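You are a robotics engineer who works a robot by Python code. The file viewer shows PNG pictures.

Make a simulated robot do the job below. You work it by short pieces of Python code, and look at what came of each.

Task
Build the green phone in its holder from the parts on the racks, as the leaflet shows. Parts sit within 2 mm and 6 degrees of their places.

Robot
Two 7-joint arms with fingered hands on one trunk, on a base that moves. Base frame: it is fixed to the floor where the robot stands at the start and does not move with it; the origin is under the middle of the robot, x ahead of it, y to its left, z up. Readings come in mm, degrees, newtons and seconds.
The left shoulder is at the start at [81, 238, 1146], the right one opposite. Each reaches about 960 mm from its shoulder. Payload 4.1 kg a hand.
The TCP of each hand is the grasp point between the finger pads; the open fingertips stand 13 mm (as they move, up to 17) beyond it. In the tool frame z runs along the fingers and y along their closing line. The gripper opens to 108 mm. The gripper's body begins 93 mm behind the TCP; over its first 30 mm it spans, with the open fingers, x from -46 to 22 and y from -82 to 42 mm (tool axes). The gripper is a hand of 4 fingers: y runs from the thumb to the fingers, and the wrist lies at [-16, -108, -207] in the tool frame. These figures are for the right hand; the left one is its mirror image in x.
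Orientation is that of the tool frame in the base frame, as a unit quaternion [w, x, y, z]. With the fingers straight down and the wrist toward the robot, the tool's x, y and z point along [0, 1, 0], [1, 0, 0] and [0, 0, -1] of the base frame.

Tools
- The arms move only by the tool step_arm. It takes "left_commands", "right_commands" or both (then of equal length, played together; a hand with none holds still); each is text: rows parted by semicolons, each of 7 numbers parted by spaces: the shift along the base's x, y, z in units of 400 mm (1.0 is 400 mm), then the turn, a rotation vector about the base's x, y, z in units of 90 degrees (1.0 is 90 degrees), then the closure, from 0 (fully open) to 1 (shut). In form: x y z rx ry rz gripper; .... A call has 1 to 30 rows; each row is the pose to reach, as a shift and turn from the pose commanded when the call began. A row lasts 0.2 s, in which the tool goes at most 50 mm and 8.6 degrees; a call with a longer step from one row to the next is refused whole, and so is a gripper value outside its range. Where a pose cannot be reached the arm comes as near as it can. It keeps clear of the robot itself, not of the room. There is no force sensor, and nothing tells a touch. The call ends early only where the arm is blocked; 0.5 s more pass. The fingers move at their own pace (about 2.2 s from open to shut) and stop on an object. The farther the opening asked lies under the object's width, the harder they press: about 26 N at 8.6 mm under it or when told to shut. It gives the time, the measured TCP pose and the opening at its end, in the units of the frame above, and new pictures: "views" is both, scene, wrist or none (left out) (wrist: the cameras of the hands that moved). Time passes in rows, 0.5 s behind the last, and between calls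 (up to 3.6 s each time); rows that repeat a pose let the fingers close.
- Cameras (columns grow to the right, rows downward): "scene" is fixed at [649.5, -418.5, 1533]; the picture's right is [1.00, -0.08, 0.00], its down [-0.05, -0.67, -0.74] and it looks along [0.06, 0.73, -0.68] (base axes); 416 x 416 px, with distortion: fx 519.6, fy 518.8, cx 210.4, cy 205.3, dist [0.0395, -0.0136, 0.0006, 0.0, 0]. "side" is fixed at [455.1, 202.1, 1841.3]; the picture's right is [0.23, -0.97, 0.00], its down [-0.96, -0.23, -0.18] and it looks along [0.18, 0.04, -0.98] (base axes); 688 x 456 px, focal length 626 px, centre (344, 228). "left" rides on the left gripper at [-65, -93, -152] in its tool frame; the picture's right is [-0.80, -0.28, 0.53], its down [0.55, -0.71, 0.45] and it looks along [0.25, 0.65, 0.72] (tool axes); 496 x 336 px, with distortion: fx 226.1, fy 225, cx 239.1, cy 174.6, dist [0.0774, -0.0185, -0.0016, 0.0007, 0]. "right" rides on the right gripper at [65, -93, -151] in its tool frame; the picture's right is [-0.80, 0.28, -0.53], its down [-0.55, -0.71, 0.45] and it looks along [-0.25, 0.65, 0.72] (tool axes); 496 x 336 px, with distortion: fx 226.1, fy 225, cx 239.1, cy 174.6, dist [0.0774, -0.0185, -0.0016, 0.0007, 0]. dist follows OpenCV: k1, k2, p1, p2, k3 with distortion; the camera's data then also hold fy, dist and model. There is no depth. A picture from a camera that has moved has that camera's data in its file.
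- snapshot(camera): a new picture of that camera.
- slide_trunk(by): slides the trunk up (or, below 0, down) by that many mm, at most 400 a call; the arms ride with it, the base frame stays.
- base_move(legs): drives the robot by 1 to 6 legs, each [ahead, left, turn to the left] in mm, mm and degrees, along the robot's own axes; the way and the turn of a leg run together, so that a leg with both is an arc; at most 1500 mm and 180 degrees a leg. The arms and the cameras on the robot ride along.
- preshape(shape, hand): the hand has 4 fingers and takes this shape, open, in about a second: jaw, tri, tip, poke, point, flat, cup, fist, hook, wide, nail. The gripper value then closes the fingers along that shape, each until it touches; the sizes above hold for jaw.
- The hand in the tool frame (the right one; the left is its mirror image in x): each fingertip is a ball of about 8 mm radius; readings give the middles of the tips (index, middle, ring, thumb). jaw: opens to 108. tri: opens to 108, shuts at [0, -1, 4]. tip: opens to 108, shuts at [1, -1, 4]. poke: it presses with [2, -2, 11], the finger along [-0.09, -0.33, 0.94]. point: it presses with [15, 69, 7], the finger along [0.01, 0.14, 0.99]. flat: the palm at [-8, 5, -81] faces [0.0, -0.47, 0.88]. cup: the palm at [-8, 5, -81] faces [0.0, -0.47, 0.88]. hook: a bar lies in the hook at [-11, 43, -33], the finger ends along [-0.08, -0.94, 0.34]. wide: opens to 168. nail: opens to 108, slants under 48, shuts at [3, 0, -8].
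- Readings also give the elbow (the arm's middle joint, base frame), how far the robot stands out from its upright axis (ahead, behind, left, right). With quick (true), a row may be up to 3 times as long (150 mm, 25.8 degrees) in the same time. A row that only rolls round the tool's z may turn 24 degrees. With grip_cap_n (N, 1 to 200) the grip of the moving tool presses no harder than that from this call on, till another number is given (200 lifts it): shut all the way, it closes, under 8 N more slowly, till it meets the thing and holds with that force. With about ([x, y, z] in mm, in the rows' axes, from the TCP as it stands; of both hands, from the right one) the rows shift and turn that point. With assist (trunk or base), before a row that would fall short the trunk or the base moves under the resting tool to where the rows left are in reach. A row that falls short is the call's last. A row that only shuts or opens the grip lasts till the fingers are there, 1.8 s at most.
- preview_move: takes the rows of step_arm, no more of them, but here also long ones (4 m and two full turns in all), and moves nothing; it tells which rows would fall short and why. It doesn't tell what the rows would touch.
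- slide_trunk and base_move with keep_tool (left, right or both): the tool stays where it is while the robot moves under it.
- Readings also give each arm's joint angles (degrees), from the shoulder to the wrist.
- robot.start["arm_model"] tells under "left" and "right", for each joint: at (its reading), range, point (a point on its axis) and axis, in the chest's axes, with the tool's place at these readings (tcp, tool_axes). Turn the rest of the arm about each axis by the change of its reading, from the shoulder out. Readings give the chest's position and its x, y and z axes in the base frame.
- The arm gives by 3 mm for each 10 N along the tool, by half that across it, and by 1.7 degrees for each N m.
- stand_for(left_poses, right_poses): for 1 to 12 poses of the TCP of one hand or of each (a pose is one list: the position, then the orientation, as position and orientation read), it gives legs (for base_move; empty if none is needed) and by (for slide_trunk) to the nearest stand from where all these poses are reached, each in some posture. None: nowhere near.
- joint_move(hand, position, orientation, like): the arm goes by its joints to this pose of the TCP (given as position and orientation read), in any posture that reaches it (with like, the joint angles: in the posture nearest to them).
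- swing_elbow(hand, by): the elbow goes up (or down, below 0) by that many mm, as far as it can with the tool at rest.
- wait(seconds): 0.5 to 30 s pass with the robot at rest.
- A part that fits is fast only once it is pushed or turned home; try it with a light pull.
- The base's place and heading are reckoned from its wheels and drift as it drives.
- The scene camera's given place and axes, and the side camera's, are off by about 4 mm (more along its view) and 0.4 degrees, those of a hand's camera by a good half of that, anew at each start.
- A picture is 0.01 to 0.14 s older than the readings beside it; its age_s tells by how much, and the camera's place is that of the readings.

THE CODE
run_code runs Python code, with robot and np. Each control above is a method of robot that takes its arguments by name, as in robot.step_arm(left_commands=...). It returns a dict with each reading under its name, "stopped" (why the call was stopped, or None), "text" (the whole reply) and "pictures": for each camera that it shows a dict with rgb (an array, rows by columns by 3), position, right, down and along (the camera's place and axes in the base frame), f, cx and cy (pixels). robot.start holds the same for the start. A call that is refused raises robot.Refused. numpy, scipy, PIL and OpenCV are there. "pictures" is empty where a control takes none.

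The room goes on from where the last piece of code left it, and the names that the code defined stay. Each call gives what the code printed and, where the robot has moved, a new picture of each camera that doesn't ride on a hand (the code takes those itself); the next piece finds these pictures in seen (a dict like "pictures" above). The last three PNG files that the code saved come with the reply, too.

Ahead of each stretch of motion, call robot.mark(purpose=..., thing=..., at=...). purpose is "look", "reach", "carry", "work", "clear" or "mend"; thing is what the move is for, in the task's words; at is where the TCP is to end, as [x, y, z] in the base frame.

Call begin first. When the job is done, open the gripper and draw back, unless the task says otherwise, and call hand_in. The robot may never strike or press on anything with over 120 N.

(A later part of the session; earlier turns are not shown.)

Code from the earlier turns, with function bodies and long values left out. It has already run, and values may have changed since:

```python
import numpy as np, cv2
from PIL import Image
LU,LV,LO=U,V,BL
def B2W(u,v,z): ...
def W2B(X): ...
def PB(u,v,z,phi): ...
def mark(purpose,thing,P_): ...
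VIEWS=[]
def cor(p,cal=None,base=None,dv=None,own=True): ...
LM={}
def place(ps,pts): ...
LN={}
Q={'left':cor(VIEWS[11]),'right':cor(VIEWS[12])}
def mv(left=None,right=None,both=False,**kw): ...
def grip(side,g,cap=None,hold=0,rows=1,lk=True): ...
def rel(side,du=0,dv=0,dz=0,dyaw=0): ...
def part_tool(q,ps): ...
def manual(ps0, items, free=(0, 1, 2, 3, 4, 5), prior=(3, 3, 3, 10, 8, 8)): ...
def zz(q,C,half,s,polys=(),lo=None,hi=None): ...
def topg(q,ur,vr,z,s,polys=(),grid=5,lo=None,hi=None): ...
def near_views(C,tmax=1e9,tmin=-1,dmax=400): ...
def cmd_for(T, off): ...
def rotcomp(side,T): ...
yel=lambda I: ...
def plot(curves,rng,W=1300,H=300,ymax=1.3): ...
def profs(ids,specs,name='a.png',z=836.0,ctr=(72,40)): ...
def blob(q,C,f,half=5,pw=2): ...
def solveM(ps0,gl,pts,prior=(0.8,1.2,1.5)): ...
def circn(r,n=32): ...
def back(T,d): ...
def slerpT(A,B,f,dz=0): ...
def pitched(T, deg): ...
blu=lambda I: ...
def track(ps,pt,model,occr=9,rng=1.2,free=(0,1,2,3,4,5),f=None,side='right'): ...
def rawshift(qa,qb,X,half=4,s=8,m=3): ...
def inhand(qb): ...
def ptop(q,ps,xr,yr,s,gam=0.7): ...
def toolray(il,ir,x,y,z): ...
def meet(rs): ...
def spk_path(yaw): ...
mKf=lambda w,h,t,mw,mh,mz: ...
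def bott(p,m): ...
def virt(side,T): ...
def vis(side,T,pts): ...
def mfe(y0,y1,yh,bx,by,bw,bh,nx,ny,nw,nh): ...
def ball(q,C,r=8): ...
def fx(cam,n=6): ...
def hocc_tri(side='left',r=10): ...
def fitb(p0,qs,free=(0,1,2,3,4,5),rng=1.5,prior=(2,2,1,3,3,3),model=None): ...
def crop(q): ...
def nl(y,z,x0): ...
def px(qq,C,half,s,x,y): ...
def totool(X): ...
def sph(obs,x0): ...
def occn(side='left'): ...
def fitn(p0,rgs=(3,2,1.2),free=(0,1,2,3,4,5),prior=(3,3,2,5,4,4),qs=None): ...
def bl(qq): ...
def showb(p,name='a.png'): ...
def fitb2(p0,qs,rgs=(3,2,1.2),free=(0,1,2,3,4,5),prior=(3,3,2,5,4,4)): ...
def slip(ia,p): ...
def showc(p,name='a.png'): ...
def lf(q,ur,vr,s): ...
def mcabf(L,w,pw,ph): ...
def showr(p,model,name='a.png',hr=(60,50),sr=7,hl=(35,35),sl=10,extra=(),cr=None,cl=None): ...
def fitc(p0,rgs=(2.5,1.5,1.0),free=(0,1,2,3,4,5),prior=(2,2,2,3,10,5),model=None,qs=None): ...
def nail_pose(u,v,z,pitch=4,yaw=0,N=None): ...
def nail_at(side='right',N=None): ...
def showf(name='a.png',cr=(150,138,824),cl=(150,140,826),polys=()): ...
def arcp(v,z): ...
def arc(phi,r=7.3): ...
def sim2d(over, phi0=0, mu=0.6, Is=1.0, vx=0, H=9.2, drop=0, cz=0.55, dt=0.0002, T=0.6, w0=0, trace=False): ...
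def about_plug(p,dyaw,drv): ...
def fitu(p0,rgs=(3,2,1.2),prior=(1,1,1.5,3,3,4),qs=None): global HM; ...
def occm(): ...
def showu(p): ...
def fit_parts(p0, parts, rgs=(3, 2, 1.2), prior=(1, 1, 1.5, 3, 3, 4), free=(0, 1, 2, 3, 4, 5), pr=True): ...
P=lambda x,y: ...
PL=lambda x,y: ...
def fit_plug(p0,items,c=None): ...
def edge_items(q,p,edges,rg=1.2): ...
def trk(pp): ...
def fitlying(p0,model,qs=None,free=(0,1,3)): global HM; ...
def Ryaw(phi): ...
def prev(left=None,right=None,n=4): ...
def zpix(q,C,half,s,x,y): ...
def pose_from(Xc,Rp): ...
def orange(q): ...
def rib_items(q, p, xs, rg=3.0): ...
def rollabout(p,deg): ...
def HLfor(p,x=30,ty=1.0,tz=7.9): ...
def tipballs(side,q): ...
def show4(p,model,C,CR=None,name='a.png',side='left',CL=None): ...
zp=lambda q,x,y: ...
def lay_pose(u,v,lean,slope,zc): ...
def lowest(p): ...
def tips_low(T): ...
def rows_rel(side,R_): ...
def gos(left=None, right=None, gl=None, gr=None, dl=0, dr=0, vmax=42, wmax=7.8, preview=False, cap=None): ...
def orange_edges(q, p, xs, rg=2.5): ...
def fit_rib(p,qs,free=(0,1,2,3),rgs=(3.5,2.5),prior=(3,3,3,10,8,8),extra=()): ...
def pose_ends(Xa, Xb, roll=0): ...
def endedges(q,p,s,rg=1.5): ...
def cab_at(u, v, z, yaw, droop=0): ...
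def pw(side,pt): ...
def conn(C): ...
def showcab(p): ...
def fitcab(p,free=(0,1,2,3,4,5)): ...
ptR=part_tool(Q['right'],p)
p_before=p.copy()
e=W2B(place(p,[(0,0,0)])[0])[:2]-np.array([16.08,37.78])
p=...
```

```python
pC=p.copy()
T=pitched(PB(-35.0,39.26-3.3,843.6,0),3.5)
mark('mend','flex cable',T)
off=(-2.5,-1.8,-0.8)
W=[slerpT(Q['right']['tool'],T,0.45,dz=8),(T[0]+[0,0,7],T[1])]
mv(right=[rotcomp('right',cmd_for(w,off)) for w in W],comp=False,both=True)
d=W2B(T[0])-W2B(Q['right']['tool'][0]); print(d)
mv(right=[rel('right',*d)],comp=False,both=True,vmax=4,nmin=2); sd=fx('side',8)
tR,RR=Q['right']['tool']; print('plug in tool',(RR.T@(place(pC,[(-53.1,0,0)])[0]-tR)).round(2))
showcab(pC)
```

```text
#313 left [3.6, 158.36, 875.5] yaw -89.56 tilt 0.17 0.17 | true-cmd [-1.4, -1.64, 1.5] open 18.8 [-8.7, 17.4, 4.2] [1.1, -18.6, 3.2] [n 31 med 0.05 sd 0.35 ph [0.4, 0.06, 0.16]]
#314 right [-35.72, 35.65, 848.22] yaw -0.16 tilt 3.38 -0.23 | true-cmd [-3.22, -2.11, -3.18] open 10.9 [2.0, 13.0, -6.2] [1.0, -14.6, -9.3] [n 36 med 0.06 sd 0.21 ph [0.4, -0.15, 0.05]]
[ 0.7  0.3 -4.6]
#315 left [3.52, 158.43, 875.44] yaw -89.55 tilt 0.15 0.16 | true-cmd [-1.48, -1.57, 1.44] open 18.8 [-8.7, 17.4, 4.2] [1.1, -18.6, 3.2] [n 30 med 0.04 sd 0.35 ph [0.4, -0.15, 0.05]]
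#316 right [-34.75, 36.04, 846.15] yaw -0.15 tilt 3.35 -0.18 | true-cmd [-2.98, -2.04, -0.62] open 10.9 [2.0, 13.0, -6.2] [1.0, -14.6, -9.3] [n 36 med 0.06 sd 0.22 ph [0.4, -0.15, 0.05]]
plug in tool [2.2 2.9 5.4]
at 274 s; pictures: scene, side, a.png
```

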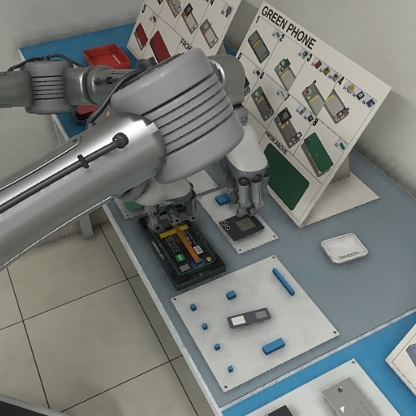

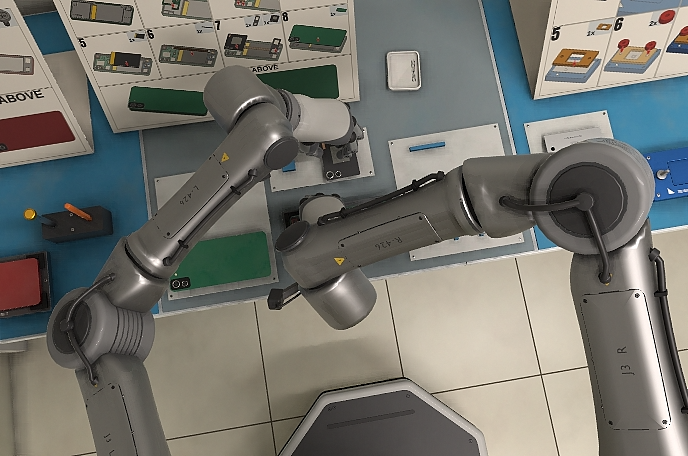

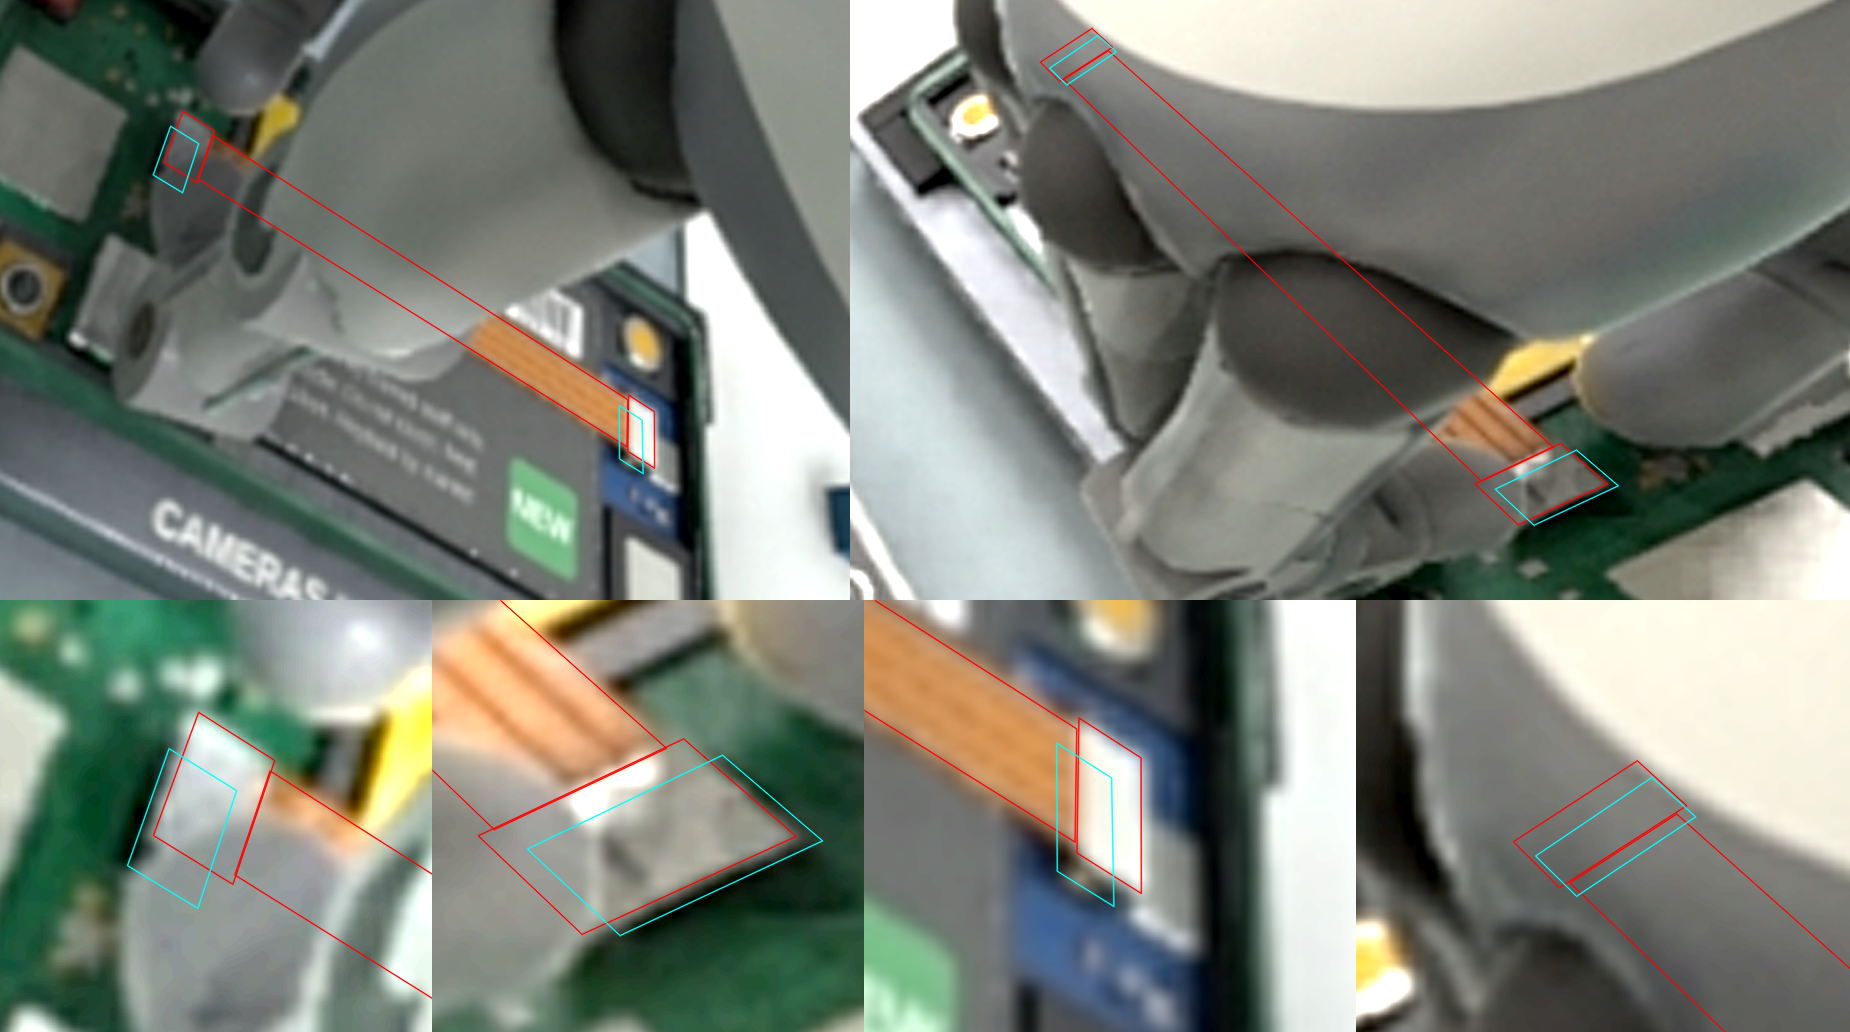

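```python
def plugL(p):
    # left plug from the left camera: near and left edges of the silver plate, height known
    it=edge_items(Q['left'],p,[((-55,-5.25,0.2),(-50.5,-5.25,0.2)),((-56.14,-4.5,0.2),(-56.14,-1,0.2))],1.8)+orange_edges(Q['right'],p,(30,40),2.5)+edge_items(Q['right'],p,[((49.35,-3,0.1),(49.35,3,0.1))],1.5)+edge_items(Q['right'],p,[((-55,5.25,0.2),(-50.5,5.25,0.2))],1.8)
    p=manual(p,it,free=(0,1,3),prior=(1,3,3,3,3,3)); print('ends',[W2B(x).round(2).tolist() for x in place(p,[(-53.1,0,0),(53.1,0,0)])]); return p
pc0=plugL(pC)
mv(right=[rel('right',0,-0.8,-2.6),rel('right',0,-3.6,-2.6)],comp=False,both=True,vmax=2.5,nmin=3); sd=fx('side',8)
p=plugL(plugL(pc0))
tR,RR=Q['right']['tool']; print('plug in tool',(RR.T@(place(p,[(-53.1,0,0)])[0]-tR)).round(2))
showcab(p)
```

```text
manual [16.11, 39.04, 840.87, -0.26, 1.54, 0.05] res [0.1, 0.6, -0.6, 0.4, -0.6, 0.9, -1.2, -0.2]
ends [[-36.99, 39.28, 840.92], [69.21, 38.8, 840.82]]
#317 left [3.54, 158.38, 875.57] yaw -89.55 tilt 0.16 0.17 | true-cmd [-1.46, -1.62, 1.57] open 18.8 [-8.7, 17.4, 4.2] [1.1, -18.6, 3.2] [n 31 med 0.04 sd 0.35 ph [0.4, -0.15, 0.05]]
#318 right [-34.59, 33.15, 843.26] yaw -0.17 tilt 3.44 -0.10 | true-cmd [-2.82, -1.32, -0.91] open 10.9 [2.0, 13.0, -6.2] [1.0, -14.6, -9.3] [n 37 med 0.05 sd 0.21 ph [0.4, -0.15, 0.05]]
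manual [15.99, 38.89, 840.87, -0.27, 1.54, 0.05] res [0.7, -0.4, -0.7, 0.3, -0.5, 0.8, 1.0, -1.2]
ends [[-37.11, 39.14, 840.92], [69.09, 38.63, 840.82]]
manual [15.99, 38.87, 840.87, -0.27, 1.54, 0.05] res [0.5, -0.4, -0.6, 0.4, -0.5, 0.7, 0.8, -1.0]
ends [[-37.11, 39.12, 840.92], [69.08, 38.62, 840.82]]
plug in tool [2.5 5.8 2.7]
at 275 s; pictures: scene, side, a.png
```

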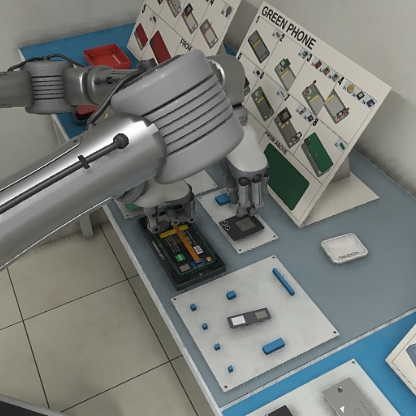

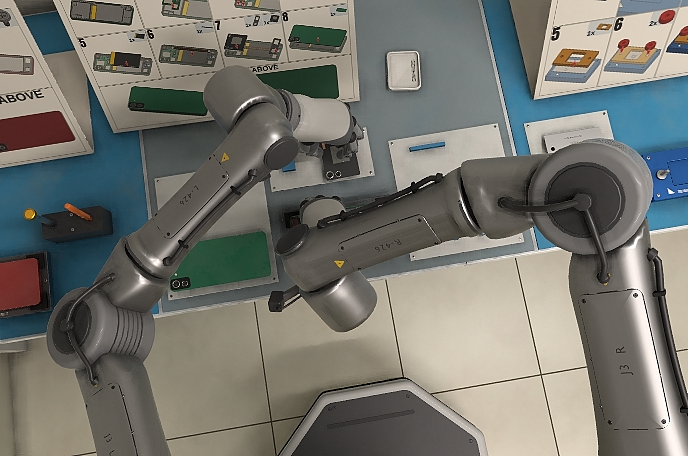

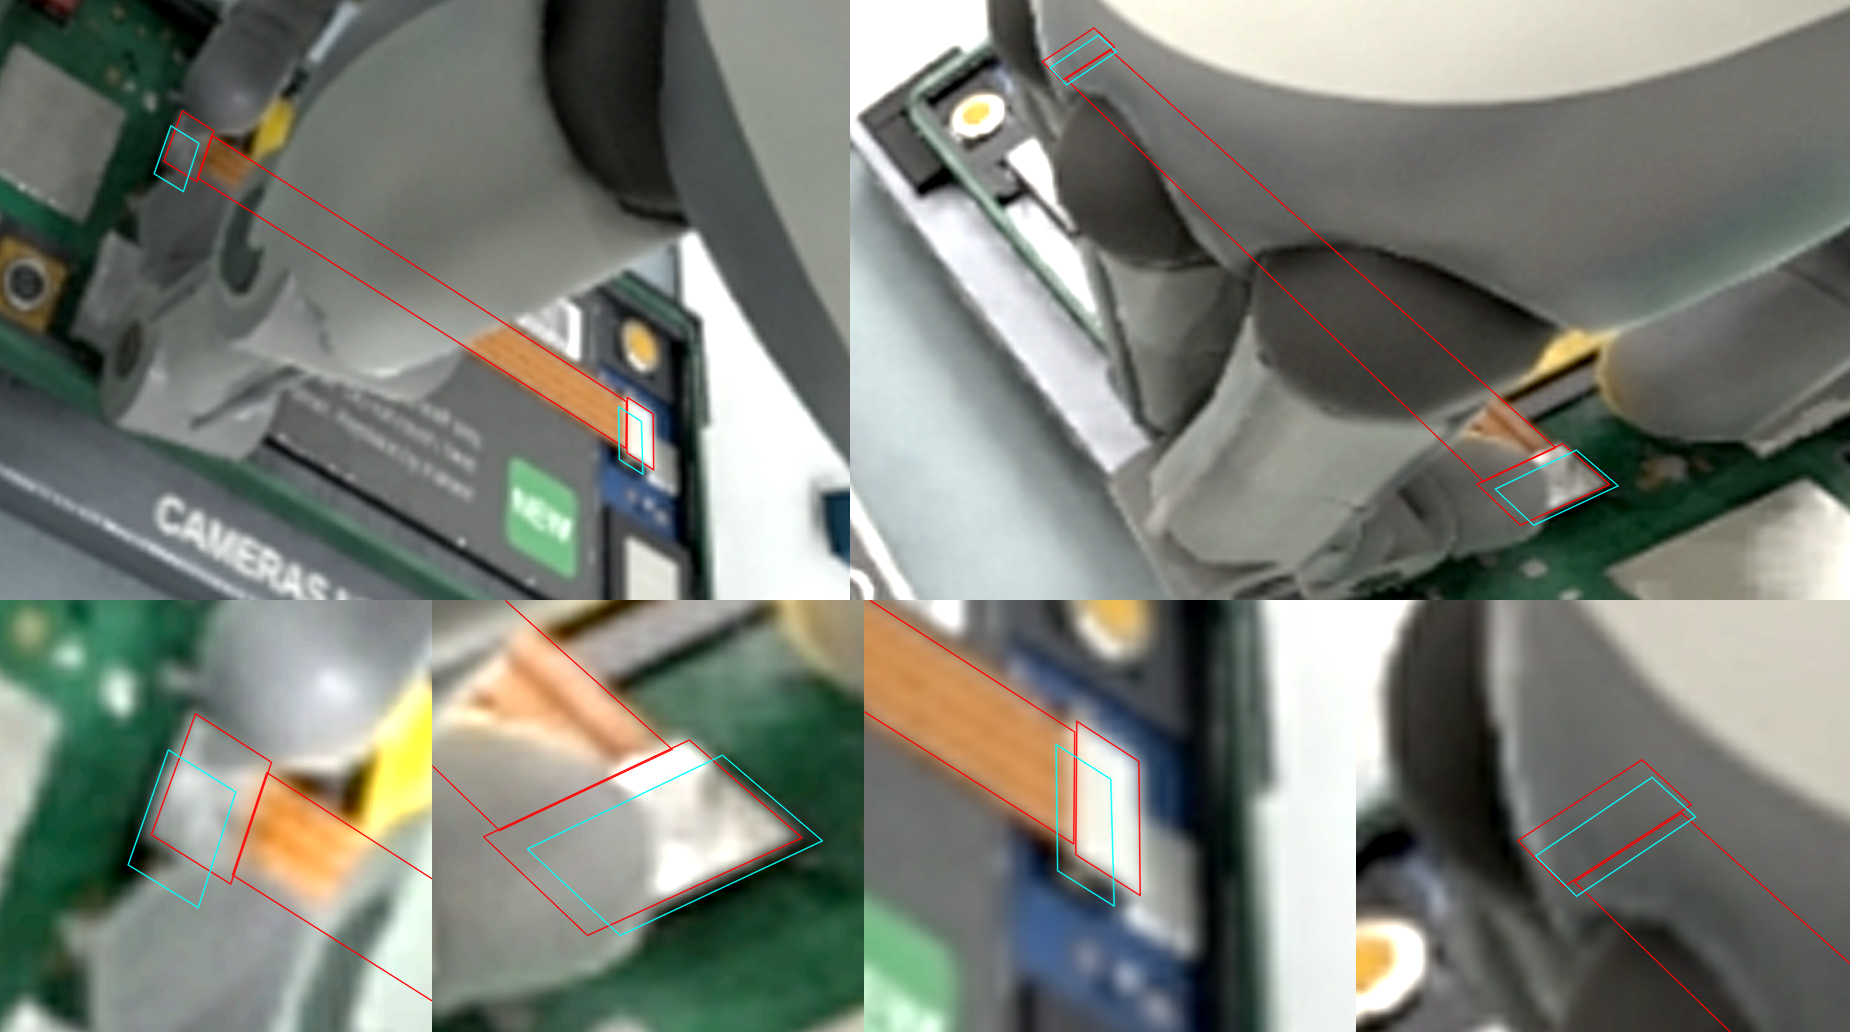

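```python
mv(right=[rel('right',0,-1.7,0)],comp=False,both=True,nmin=2); sd=fx('side',8)
def plugL(p):
    it=edge_items(Q['left'],p,[((-55,-5.25,0.2),(-50.5,-5.25,0.2)),((-56.14,-4.5,0.2),(-56.14,-1,0.2))],1.8)+orange_edges(Q['right'],p,(30,40),2.5)+edge_items(Q['right'],p,[((49.35,-3,0.1),(49.35,3,0.1))],1.5)
    p=manual(p,it,free=(0,1,3),prior=(1,3,3,3,3,3)); print('ends',[W2B(x).round(2).tolist() for x in place(p,[(-53.1,0,0),(53.1,0,0)])]); return p
p1=p.copy(); p1[1]-=0.6; p1[3]+=0.65
p=plugL(plugL(p1))
tR,RR=Q['right']['tool']; print('plug in tool',(RR.T@(place(p,[(-53.1,0,0)])[0]-tR)).round(2))
showcab(p)
```

```text
#319 left [3.5, 158.41, 875.51] yaw -89.55 tilt 0.16 0.17 | true-cmd [-1.5, -1.59, 1.51] open 18.8 [-8.7, 17.4, 4.2] [1.1, -18.6, 3.2] [n 29 med 0.04 sd 0.37 ph [0.4, -0.15, 0.05]]
#320 right [-34.6, 31.04, 842.88] yaw -0.15 tilt 3.42 -0.13 | true-cmd [-2.82, -1.74, -1.29] open 10.9 [2.0, 13.0, -6.2] [1.0, -14.6, -9.3] [n 38 med 0.07 sd 0.21 ph [0.4, -0.15, 0.05]]
manual [16.02, 37.96, 840.87, 0.94, 1.54, 0.05] res [0.0, 0.1, -0.6, 0.4, -0.4, 0.7, -0.3]
ends [[-37.07, 37.08, 840.89], [69.11, 38.83, 840.85]]
manual [16.09, 37.98, 840.87, 0.92, 1.54, 0.05] res [0.0, 0.0, -0.5, 0.3, -0.4, 0.6, -0.0]
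ends [[-37.01, 37.13, 840.89], [69.18, 38.84, 840.85]]
plug in tool [2.4 6.  2.4]
at 276 s; pictures: scene, side, a.png
```

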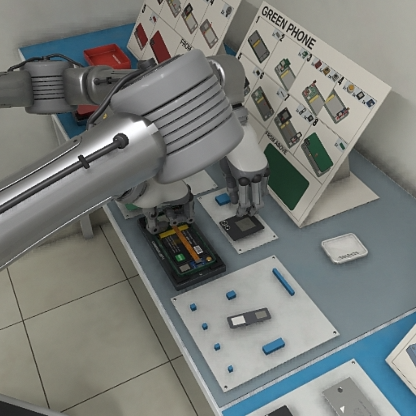

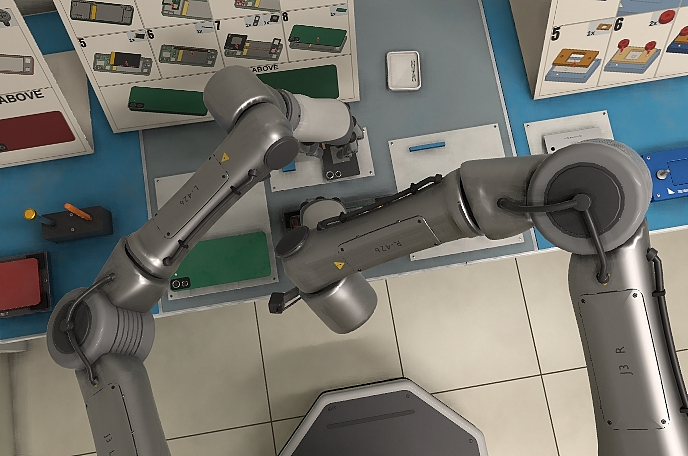

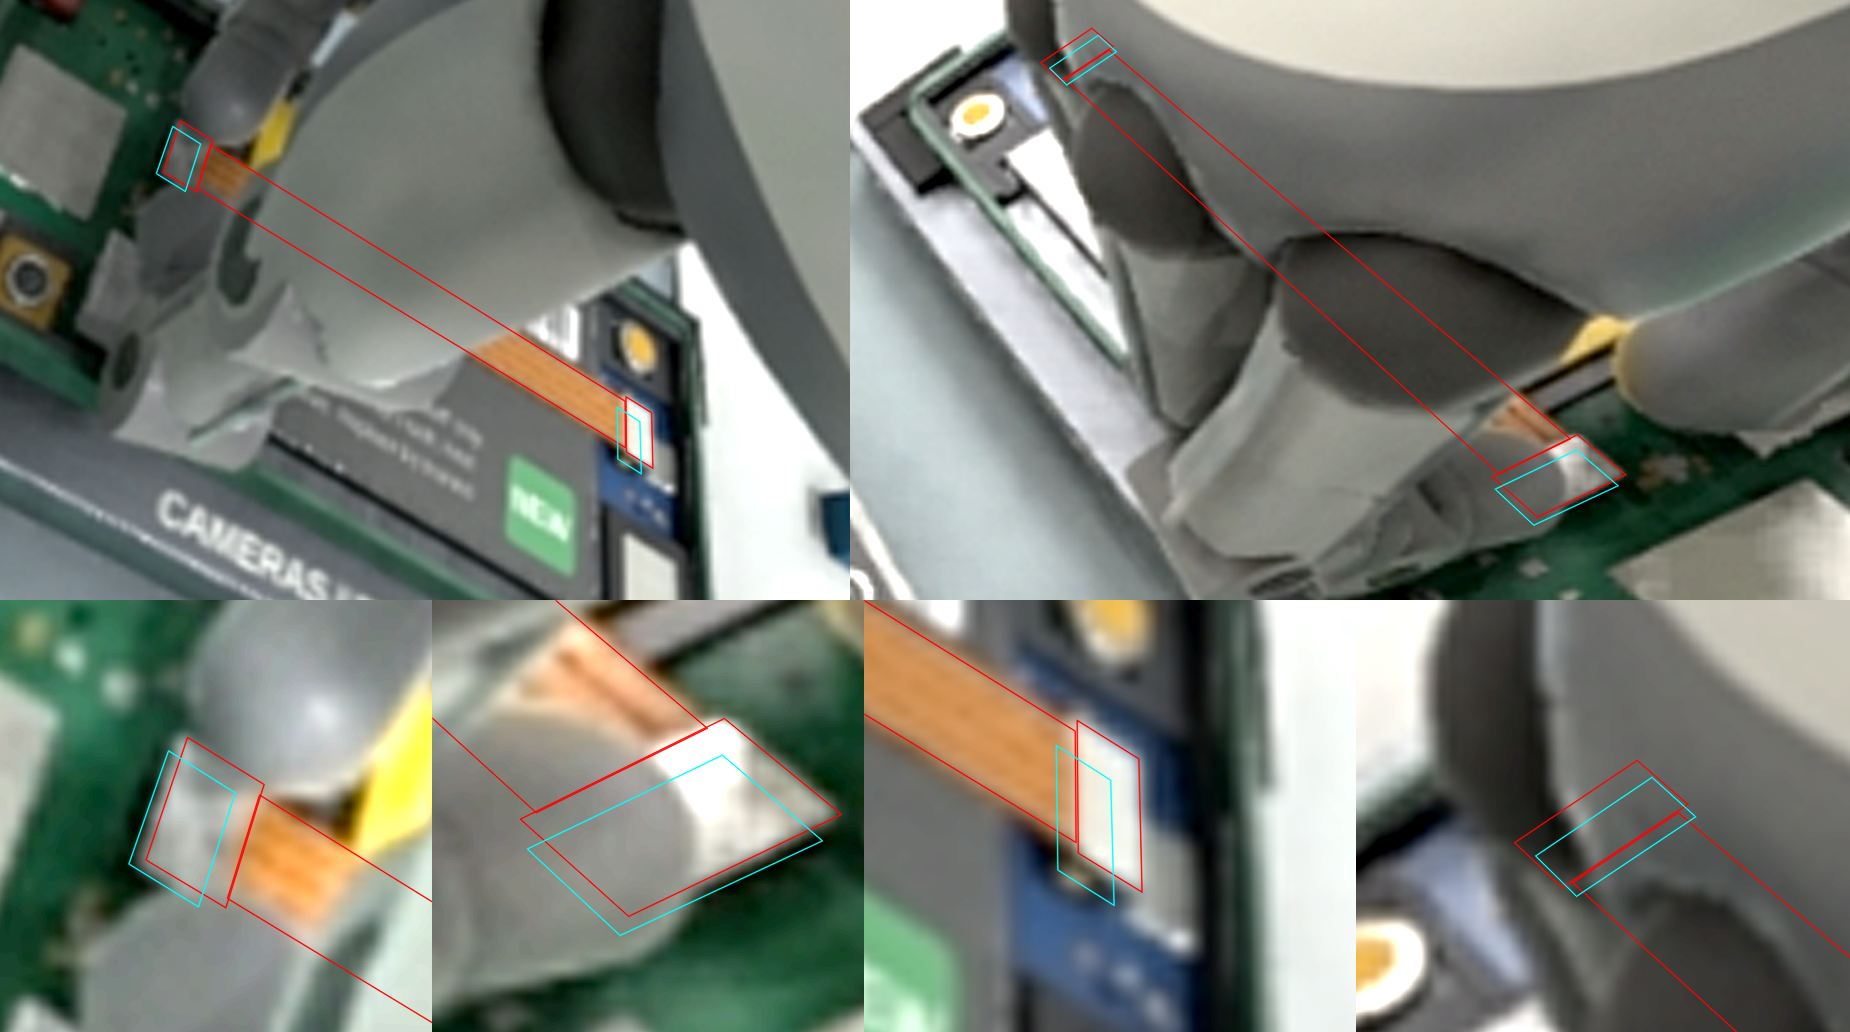

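```python
pCab=p.copy()
print(near_views(B2W(208,60,832),dmax=260)[:14])
print([k for k in LM if 'sd' in LM[k]]); print(list(LN))
```

```text
[(145, 292, [230.0, 67.0, 975.0]), (152, 76, [171.0, 53.0, 980.0]), (153, 78, [171.0, 53.0, 981.0]), (157, 290, [234.0, 69.0, 987.0]), (169, 294, [230.0, 69.0, 1000.0]), (171, 75, [172.0, 55.0, 1000.0]), (180, 79, [171.0, 52.0, 1008.0]), (225, 134, [202.0, -100.0, 989.0]), (225, 135, [201.0, -100.0, 990.0]), (226, 133, [203.0, -102.0, 990.0]), (231, 287, [62.0, 44.0, 1010.0]), (234, 285, [45.0, 44.0, 999.0]), (235, 284, [45.0, 44.0, 1000.0]), (238, 136, [203.0, -97.0, 1010.0])]
['m1', 'm2', 'm3', 'm4', 'r1', 'r2', 'r3', 'r4', 'l1', 'l2', 'l3', 'l4', 'txtL', 'txtR', 'ribA', 'ribB', 'ribC', 'sh1', 'sh2', 'con', 'pad', 'ring', 'bar', 'logo', 'byF', 'byN', 'lens', 'lab', 'spk', 'lf0', 'lf1', 'lf2', 'lf3', 'lf4', 'lf5', 'lf6', 'lf7', 'lf8', 'lf9', 'lf10', 'lf11', 'lf12', 'lf13', 'lf14', 'lf15', 'lf16', 'lf17', 'lf18', 'lf19', 'cabL', 'cabR', 'lcF', 'tray', 'pedL', 'pedS']
['mL', 'mR', 'mN', 'mF', 'rL', 'rN', 'rF', 'lL', 'lR', 'lN', 'lF', 'tapeR', 'redR', 'camM', 'goldR', 'redN', 'silF', 'spkF', 'motN', 'batR', 'brdR', 'linF', 'kLn', 'kLf', 'kRn', 'kRf', 'kNl', 'kI1', 'kI2', 'kI3', 'kI4', 'tabN']
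at 276 s; pictures: none, as the robot has not moved
```

```python
print(LO,LU,LV)
cands=[]
for i,p_ in enumerate(VIEWS):
    if p_['cam'] in('left','right'):
        cands.append(i)
Image.fromarray(lf(sd,(-260,260),(-200,200),3)).save('a.png')
ims=[topg(cor(VIEWS[i]),(188,228),(20,100),832,11) for i in (292,76,290,134)]
Image.fromarray(np.hstack(ims)).save('b.png')
```

```text
[714.5 666.7 824. ] [ 0.4 -0.9 -0. ] [0.5 0.2 0.9]
at 276 s; pictures: a.png, b.png
```

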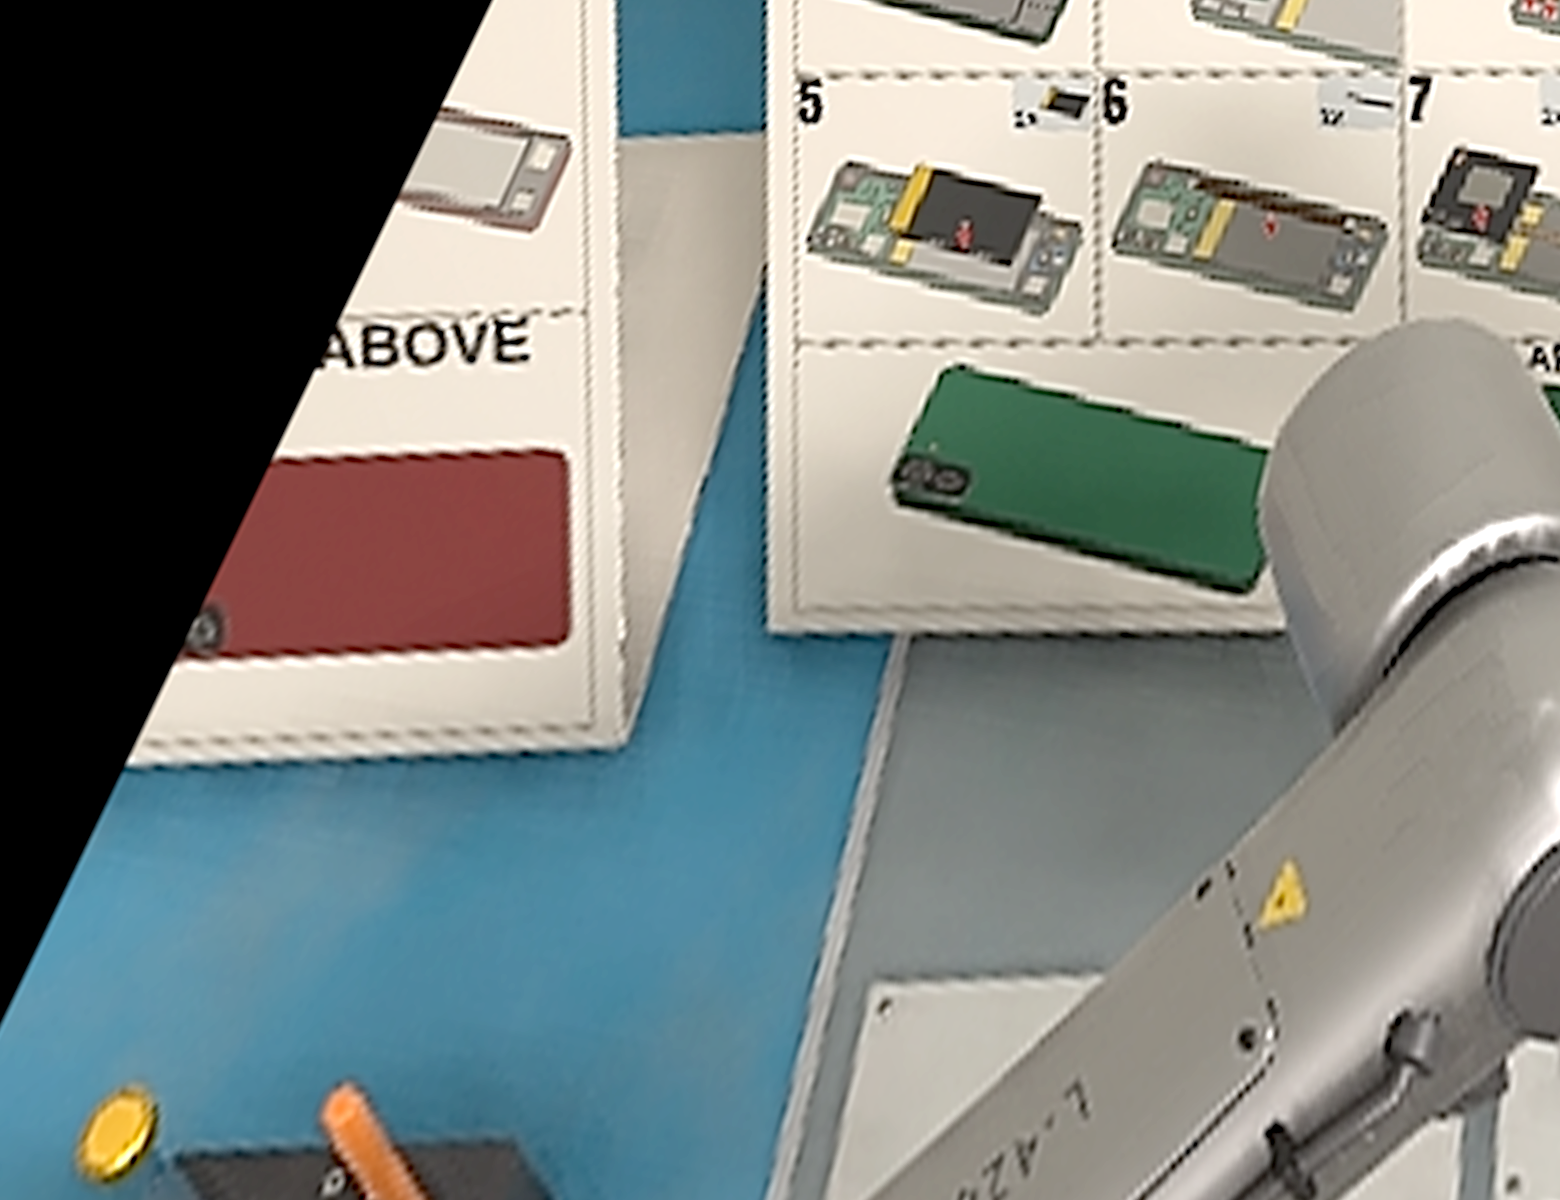

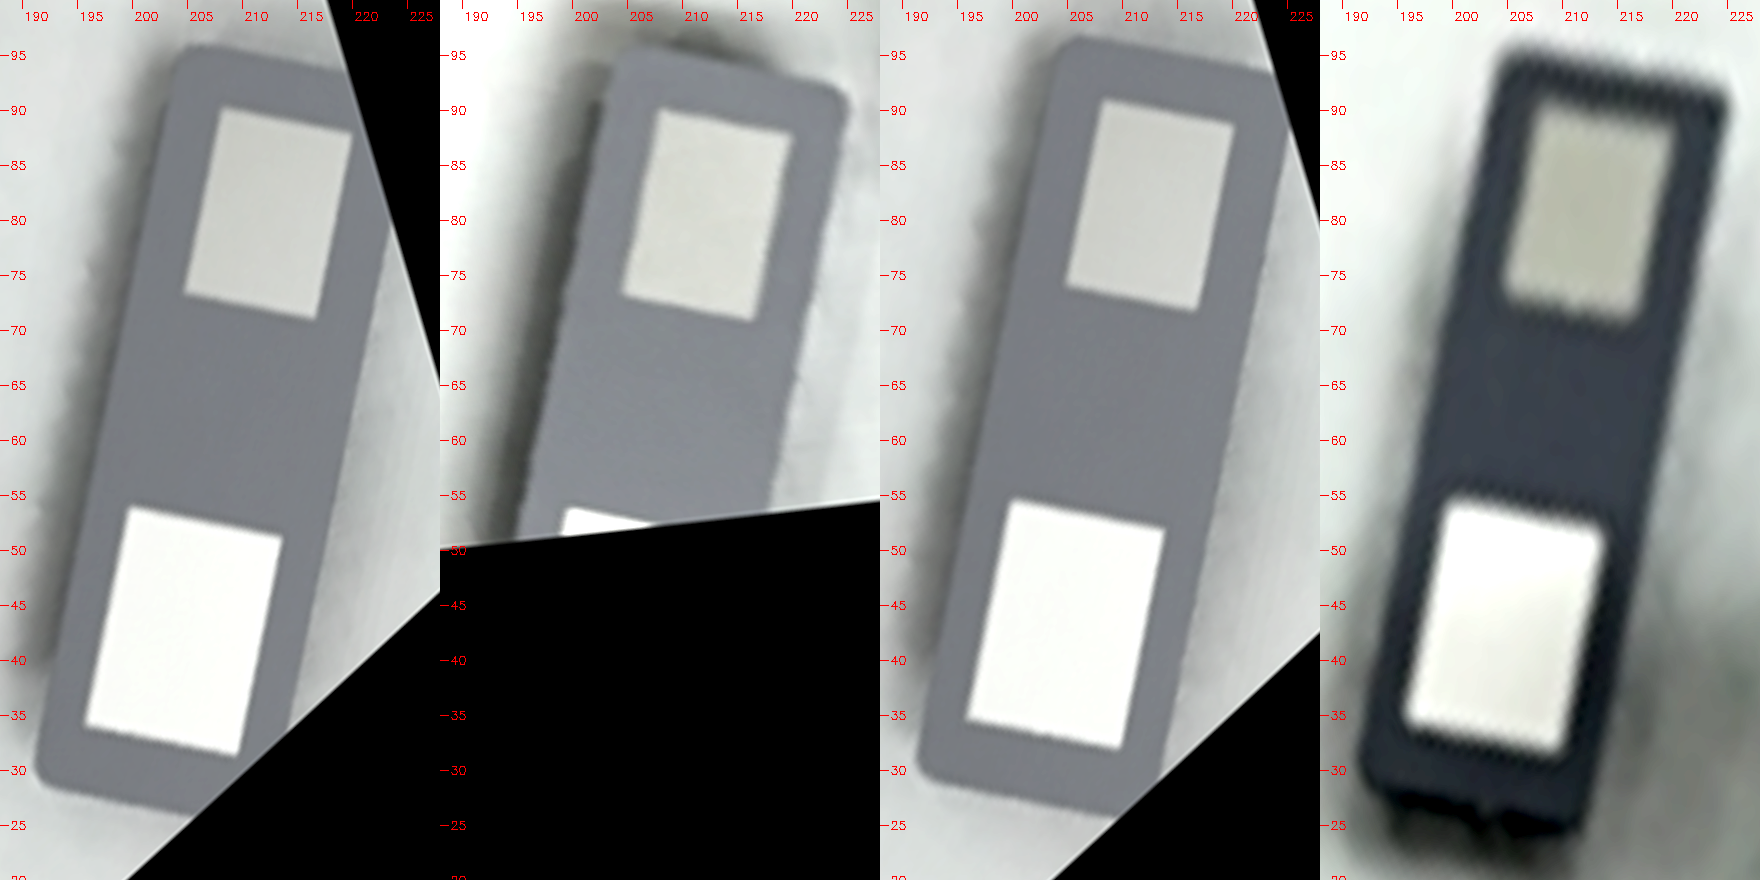

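```python
C7=LO+LU*270+LV*125
nv=near_views(C7,dmax=600); print(nv[:30])
sel=[]; 
for d,i,pos in nv:
    if all(np.linalg.norm(np.array(pos)-np.array(s[2]))>25 for s in sel): sel.append((d,i,pos))
print(sel[:8])
ims=[lf(cor(VIEWS[i]),(208,315),(85,178),5.5) for d,i,pos in sel[:9]]
Image.fromarray(np.vstack([np.hstack(ims[k:k+3]) for k in(0,3,6)])).save('a.png')
```

```text
[(373, 70, [-131.0, -37.0, 998.0]), (374, 66, [-129.0, -38.0, 999.0]), (375, 64, [-131.0, -38.0, 1004.0]), (375, 68, [-130.0, -39.0, 998.0]), (376, 72, [-131.0, -38.0, 1009.0]), (378, 62, [-139.0, -37.0, 1014.0]), (397, 316, [-100.0, -65.0, 993.0]), (398, 314, [-101.0, -66.0, 995.0]), (399, 318, [-100.0, -68.0, 990.0]), (401, 320, [-100.0, -70.0, 990.0]), (403, 292, [230.0, 67.0, 975.0]), (405, 294, [230.0, 69.0, 1000.0]), (406, 290, [234.0, 69.0, 987.0]), (421, 83, [-129.0, -85.0, 1003.0]), (424, 81, [-130.0, -88.0, 1009.0]), (440, 7, [5.0, -0.0, 1214.0]), (451, 1, [59.0, -65.0, 1112.0]), (556, 168, [296.0, -85.0, 980.0]), (558, 171, [296.0, -88.0, 974.0]), (559, 170, [296.0, -89.0, 973.0]), (560, 4, [-170.0, -108.0, 1272.0]), (561, 173, [296.0, -90.0, 998.0])]
[(373, 70, [-131.0, -37.0, 998.0]), (397, 316, [-100.0, -65.0, 993.0]), (403, 292, [230.0, 67.0, 975.0]), (405, 294, [230.0, 69.0, 1000.0]), (421, 83, [-129.0, -85.0, 1003.0]), (440, 7, [5.0, -0.0, 1214.0]), (451, 1, [59.0, -65.0, 1112.0]), (556, 168, [296.0, -85.0, 980.0])]
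at 276 s; pictures: a.png
```

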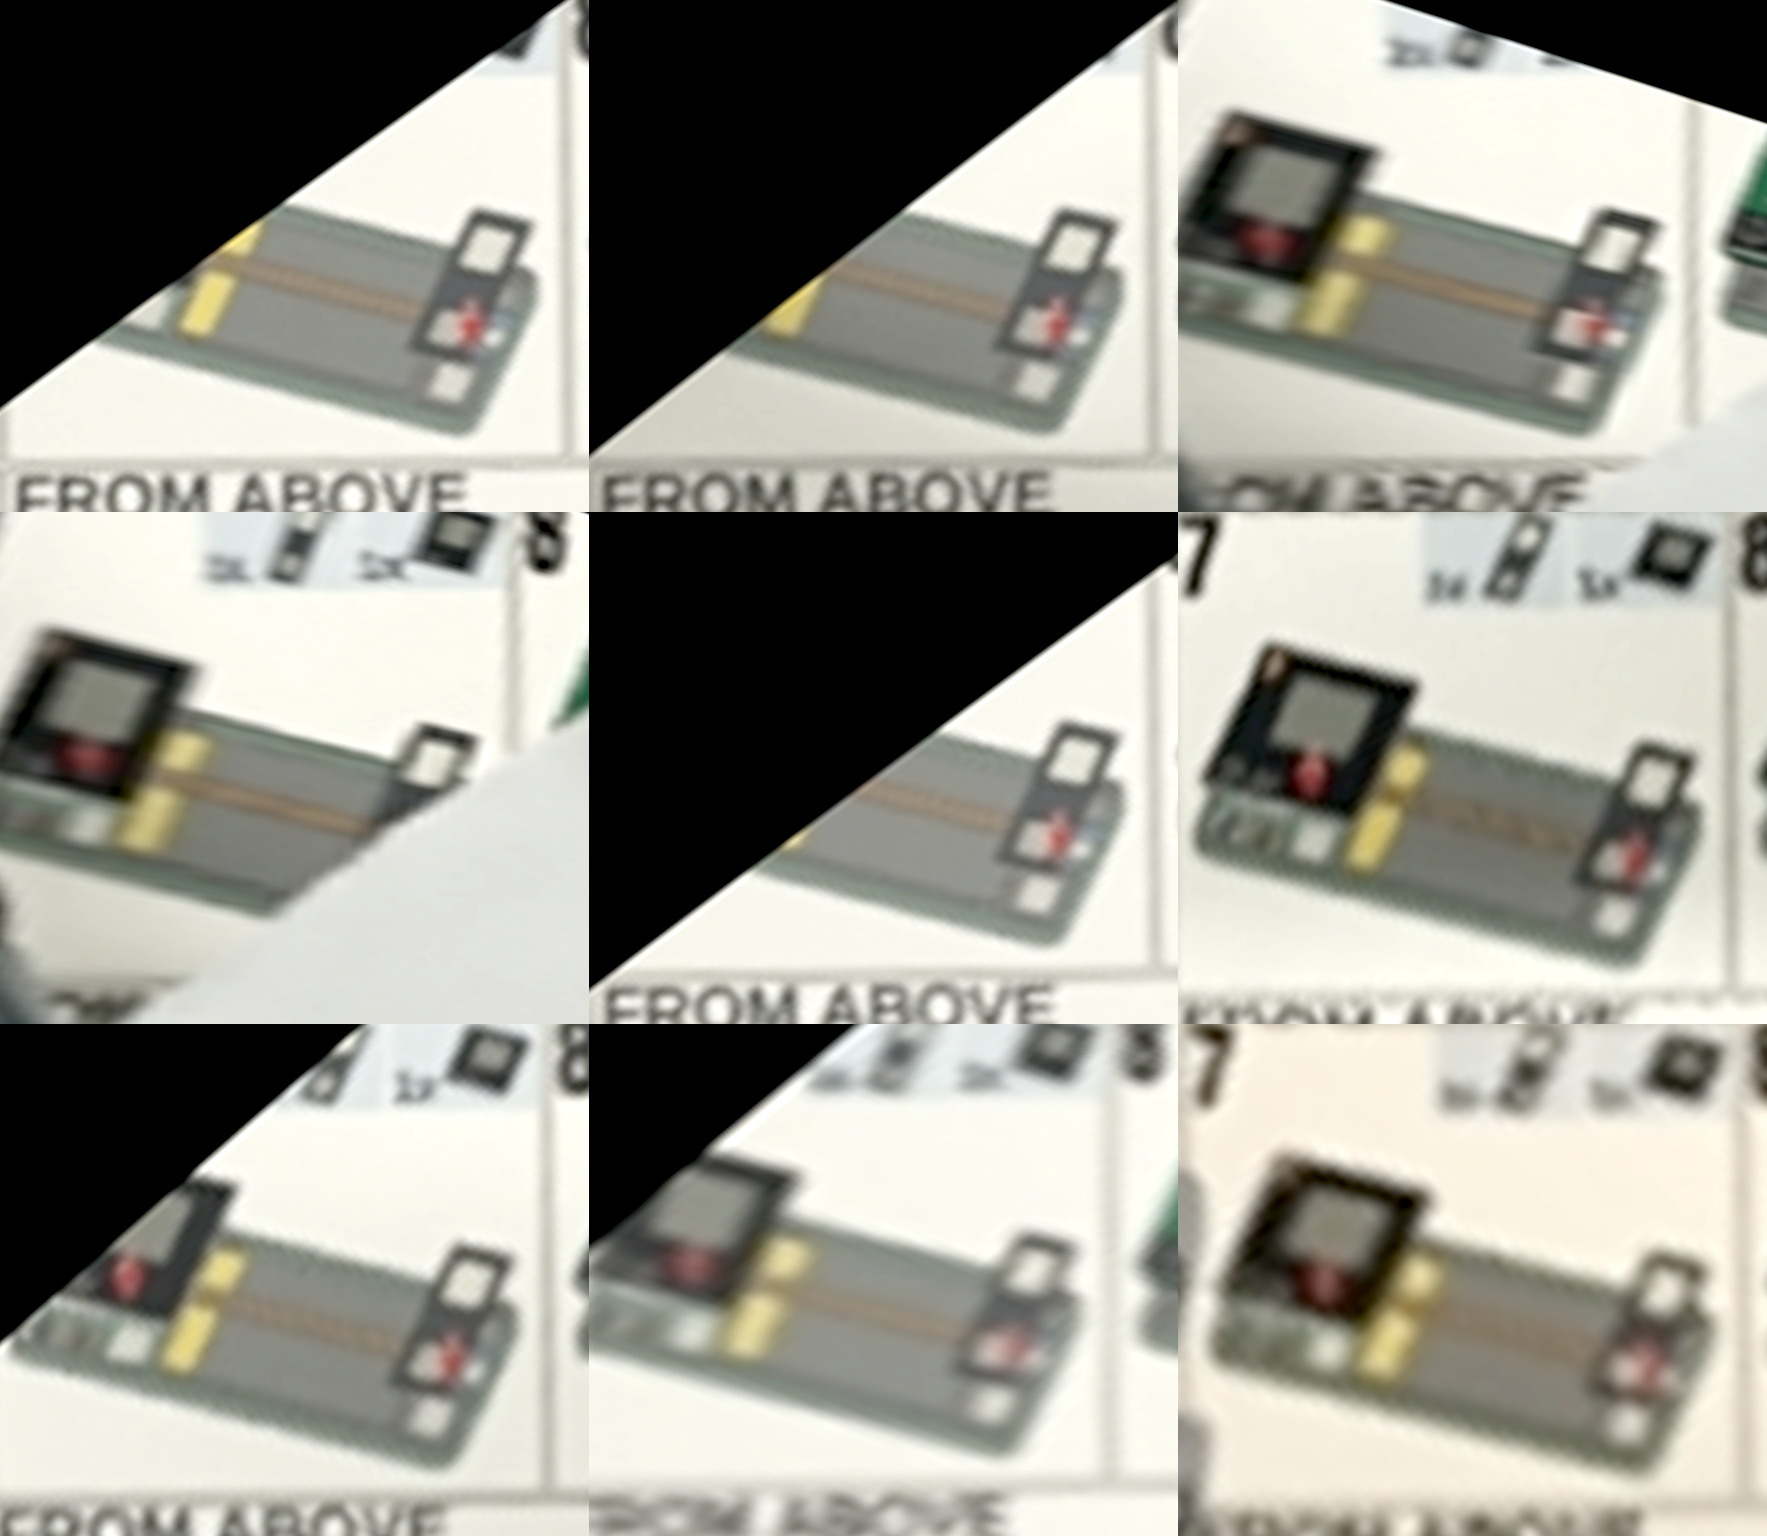

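```python
Cl=B2W(208,60,831)
nv=near_views(Cl,dmax=330); sel=[]
for d,i,pos in nv:
    if all(np.linalg.norm(np.array(pos)-np.array(s[2]))>22 for s in sel): sel.append((d,i,pos))
print(sel)
ims=[zz(cor(VIEWS[i]),Cl,(50,36),6) for d,i,pos in sel[:12]]
while len(ims)%3: ims.append(ims[0]*0)
Image.fromarray(np.vstack([np.hstack(ims[k:k+3]) for k in range(0,len(ims),3)])).save('a.png')
```

```text
[(146, 292, [230.0, 67.0, 975.0]), (153, 76, [171.0, 53.0, 980.0]), (170, 294, [230.0, 69.0, 1000.0]), (181, 79, [171.0, 52.0, 1008.0]), (226, 134, [202.0, -100.0, 989.0]), (232, 287, [62.0, 44.0, 1010.0]), (271, 276, [-26.0, 26.0, 962.0]), (294, 274, [-43.0, 34.0, 982.0])]
at 276 s; pictures: a.png
```

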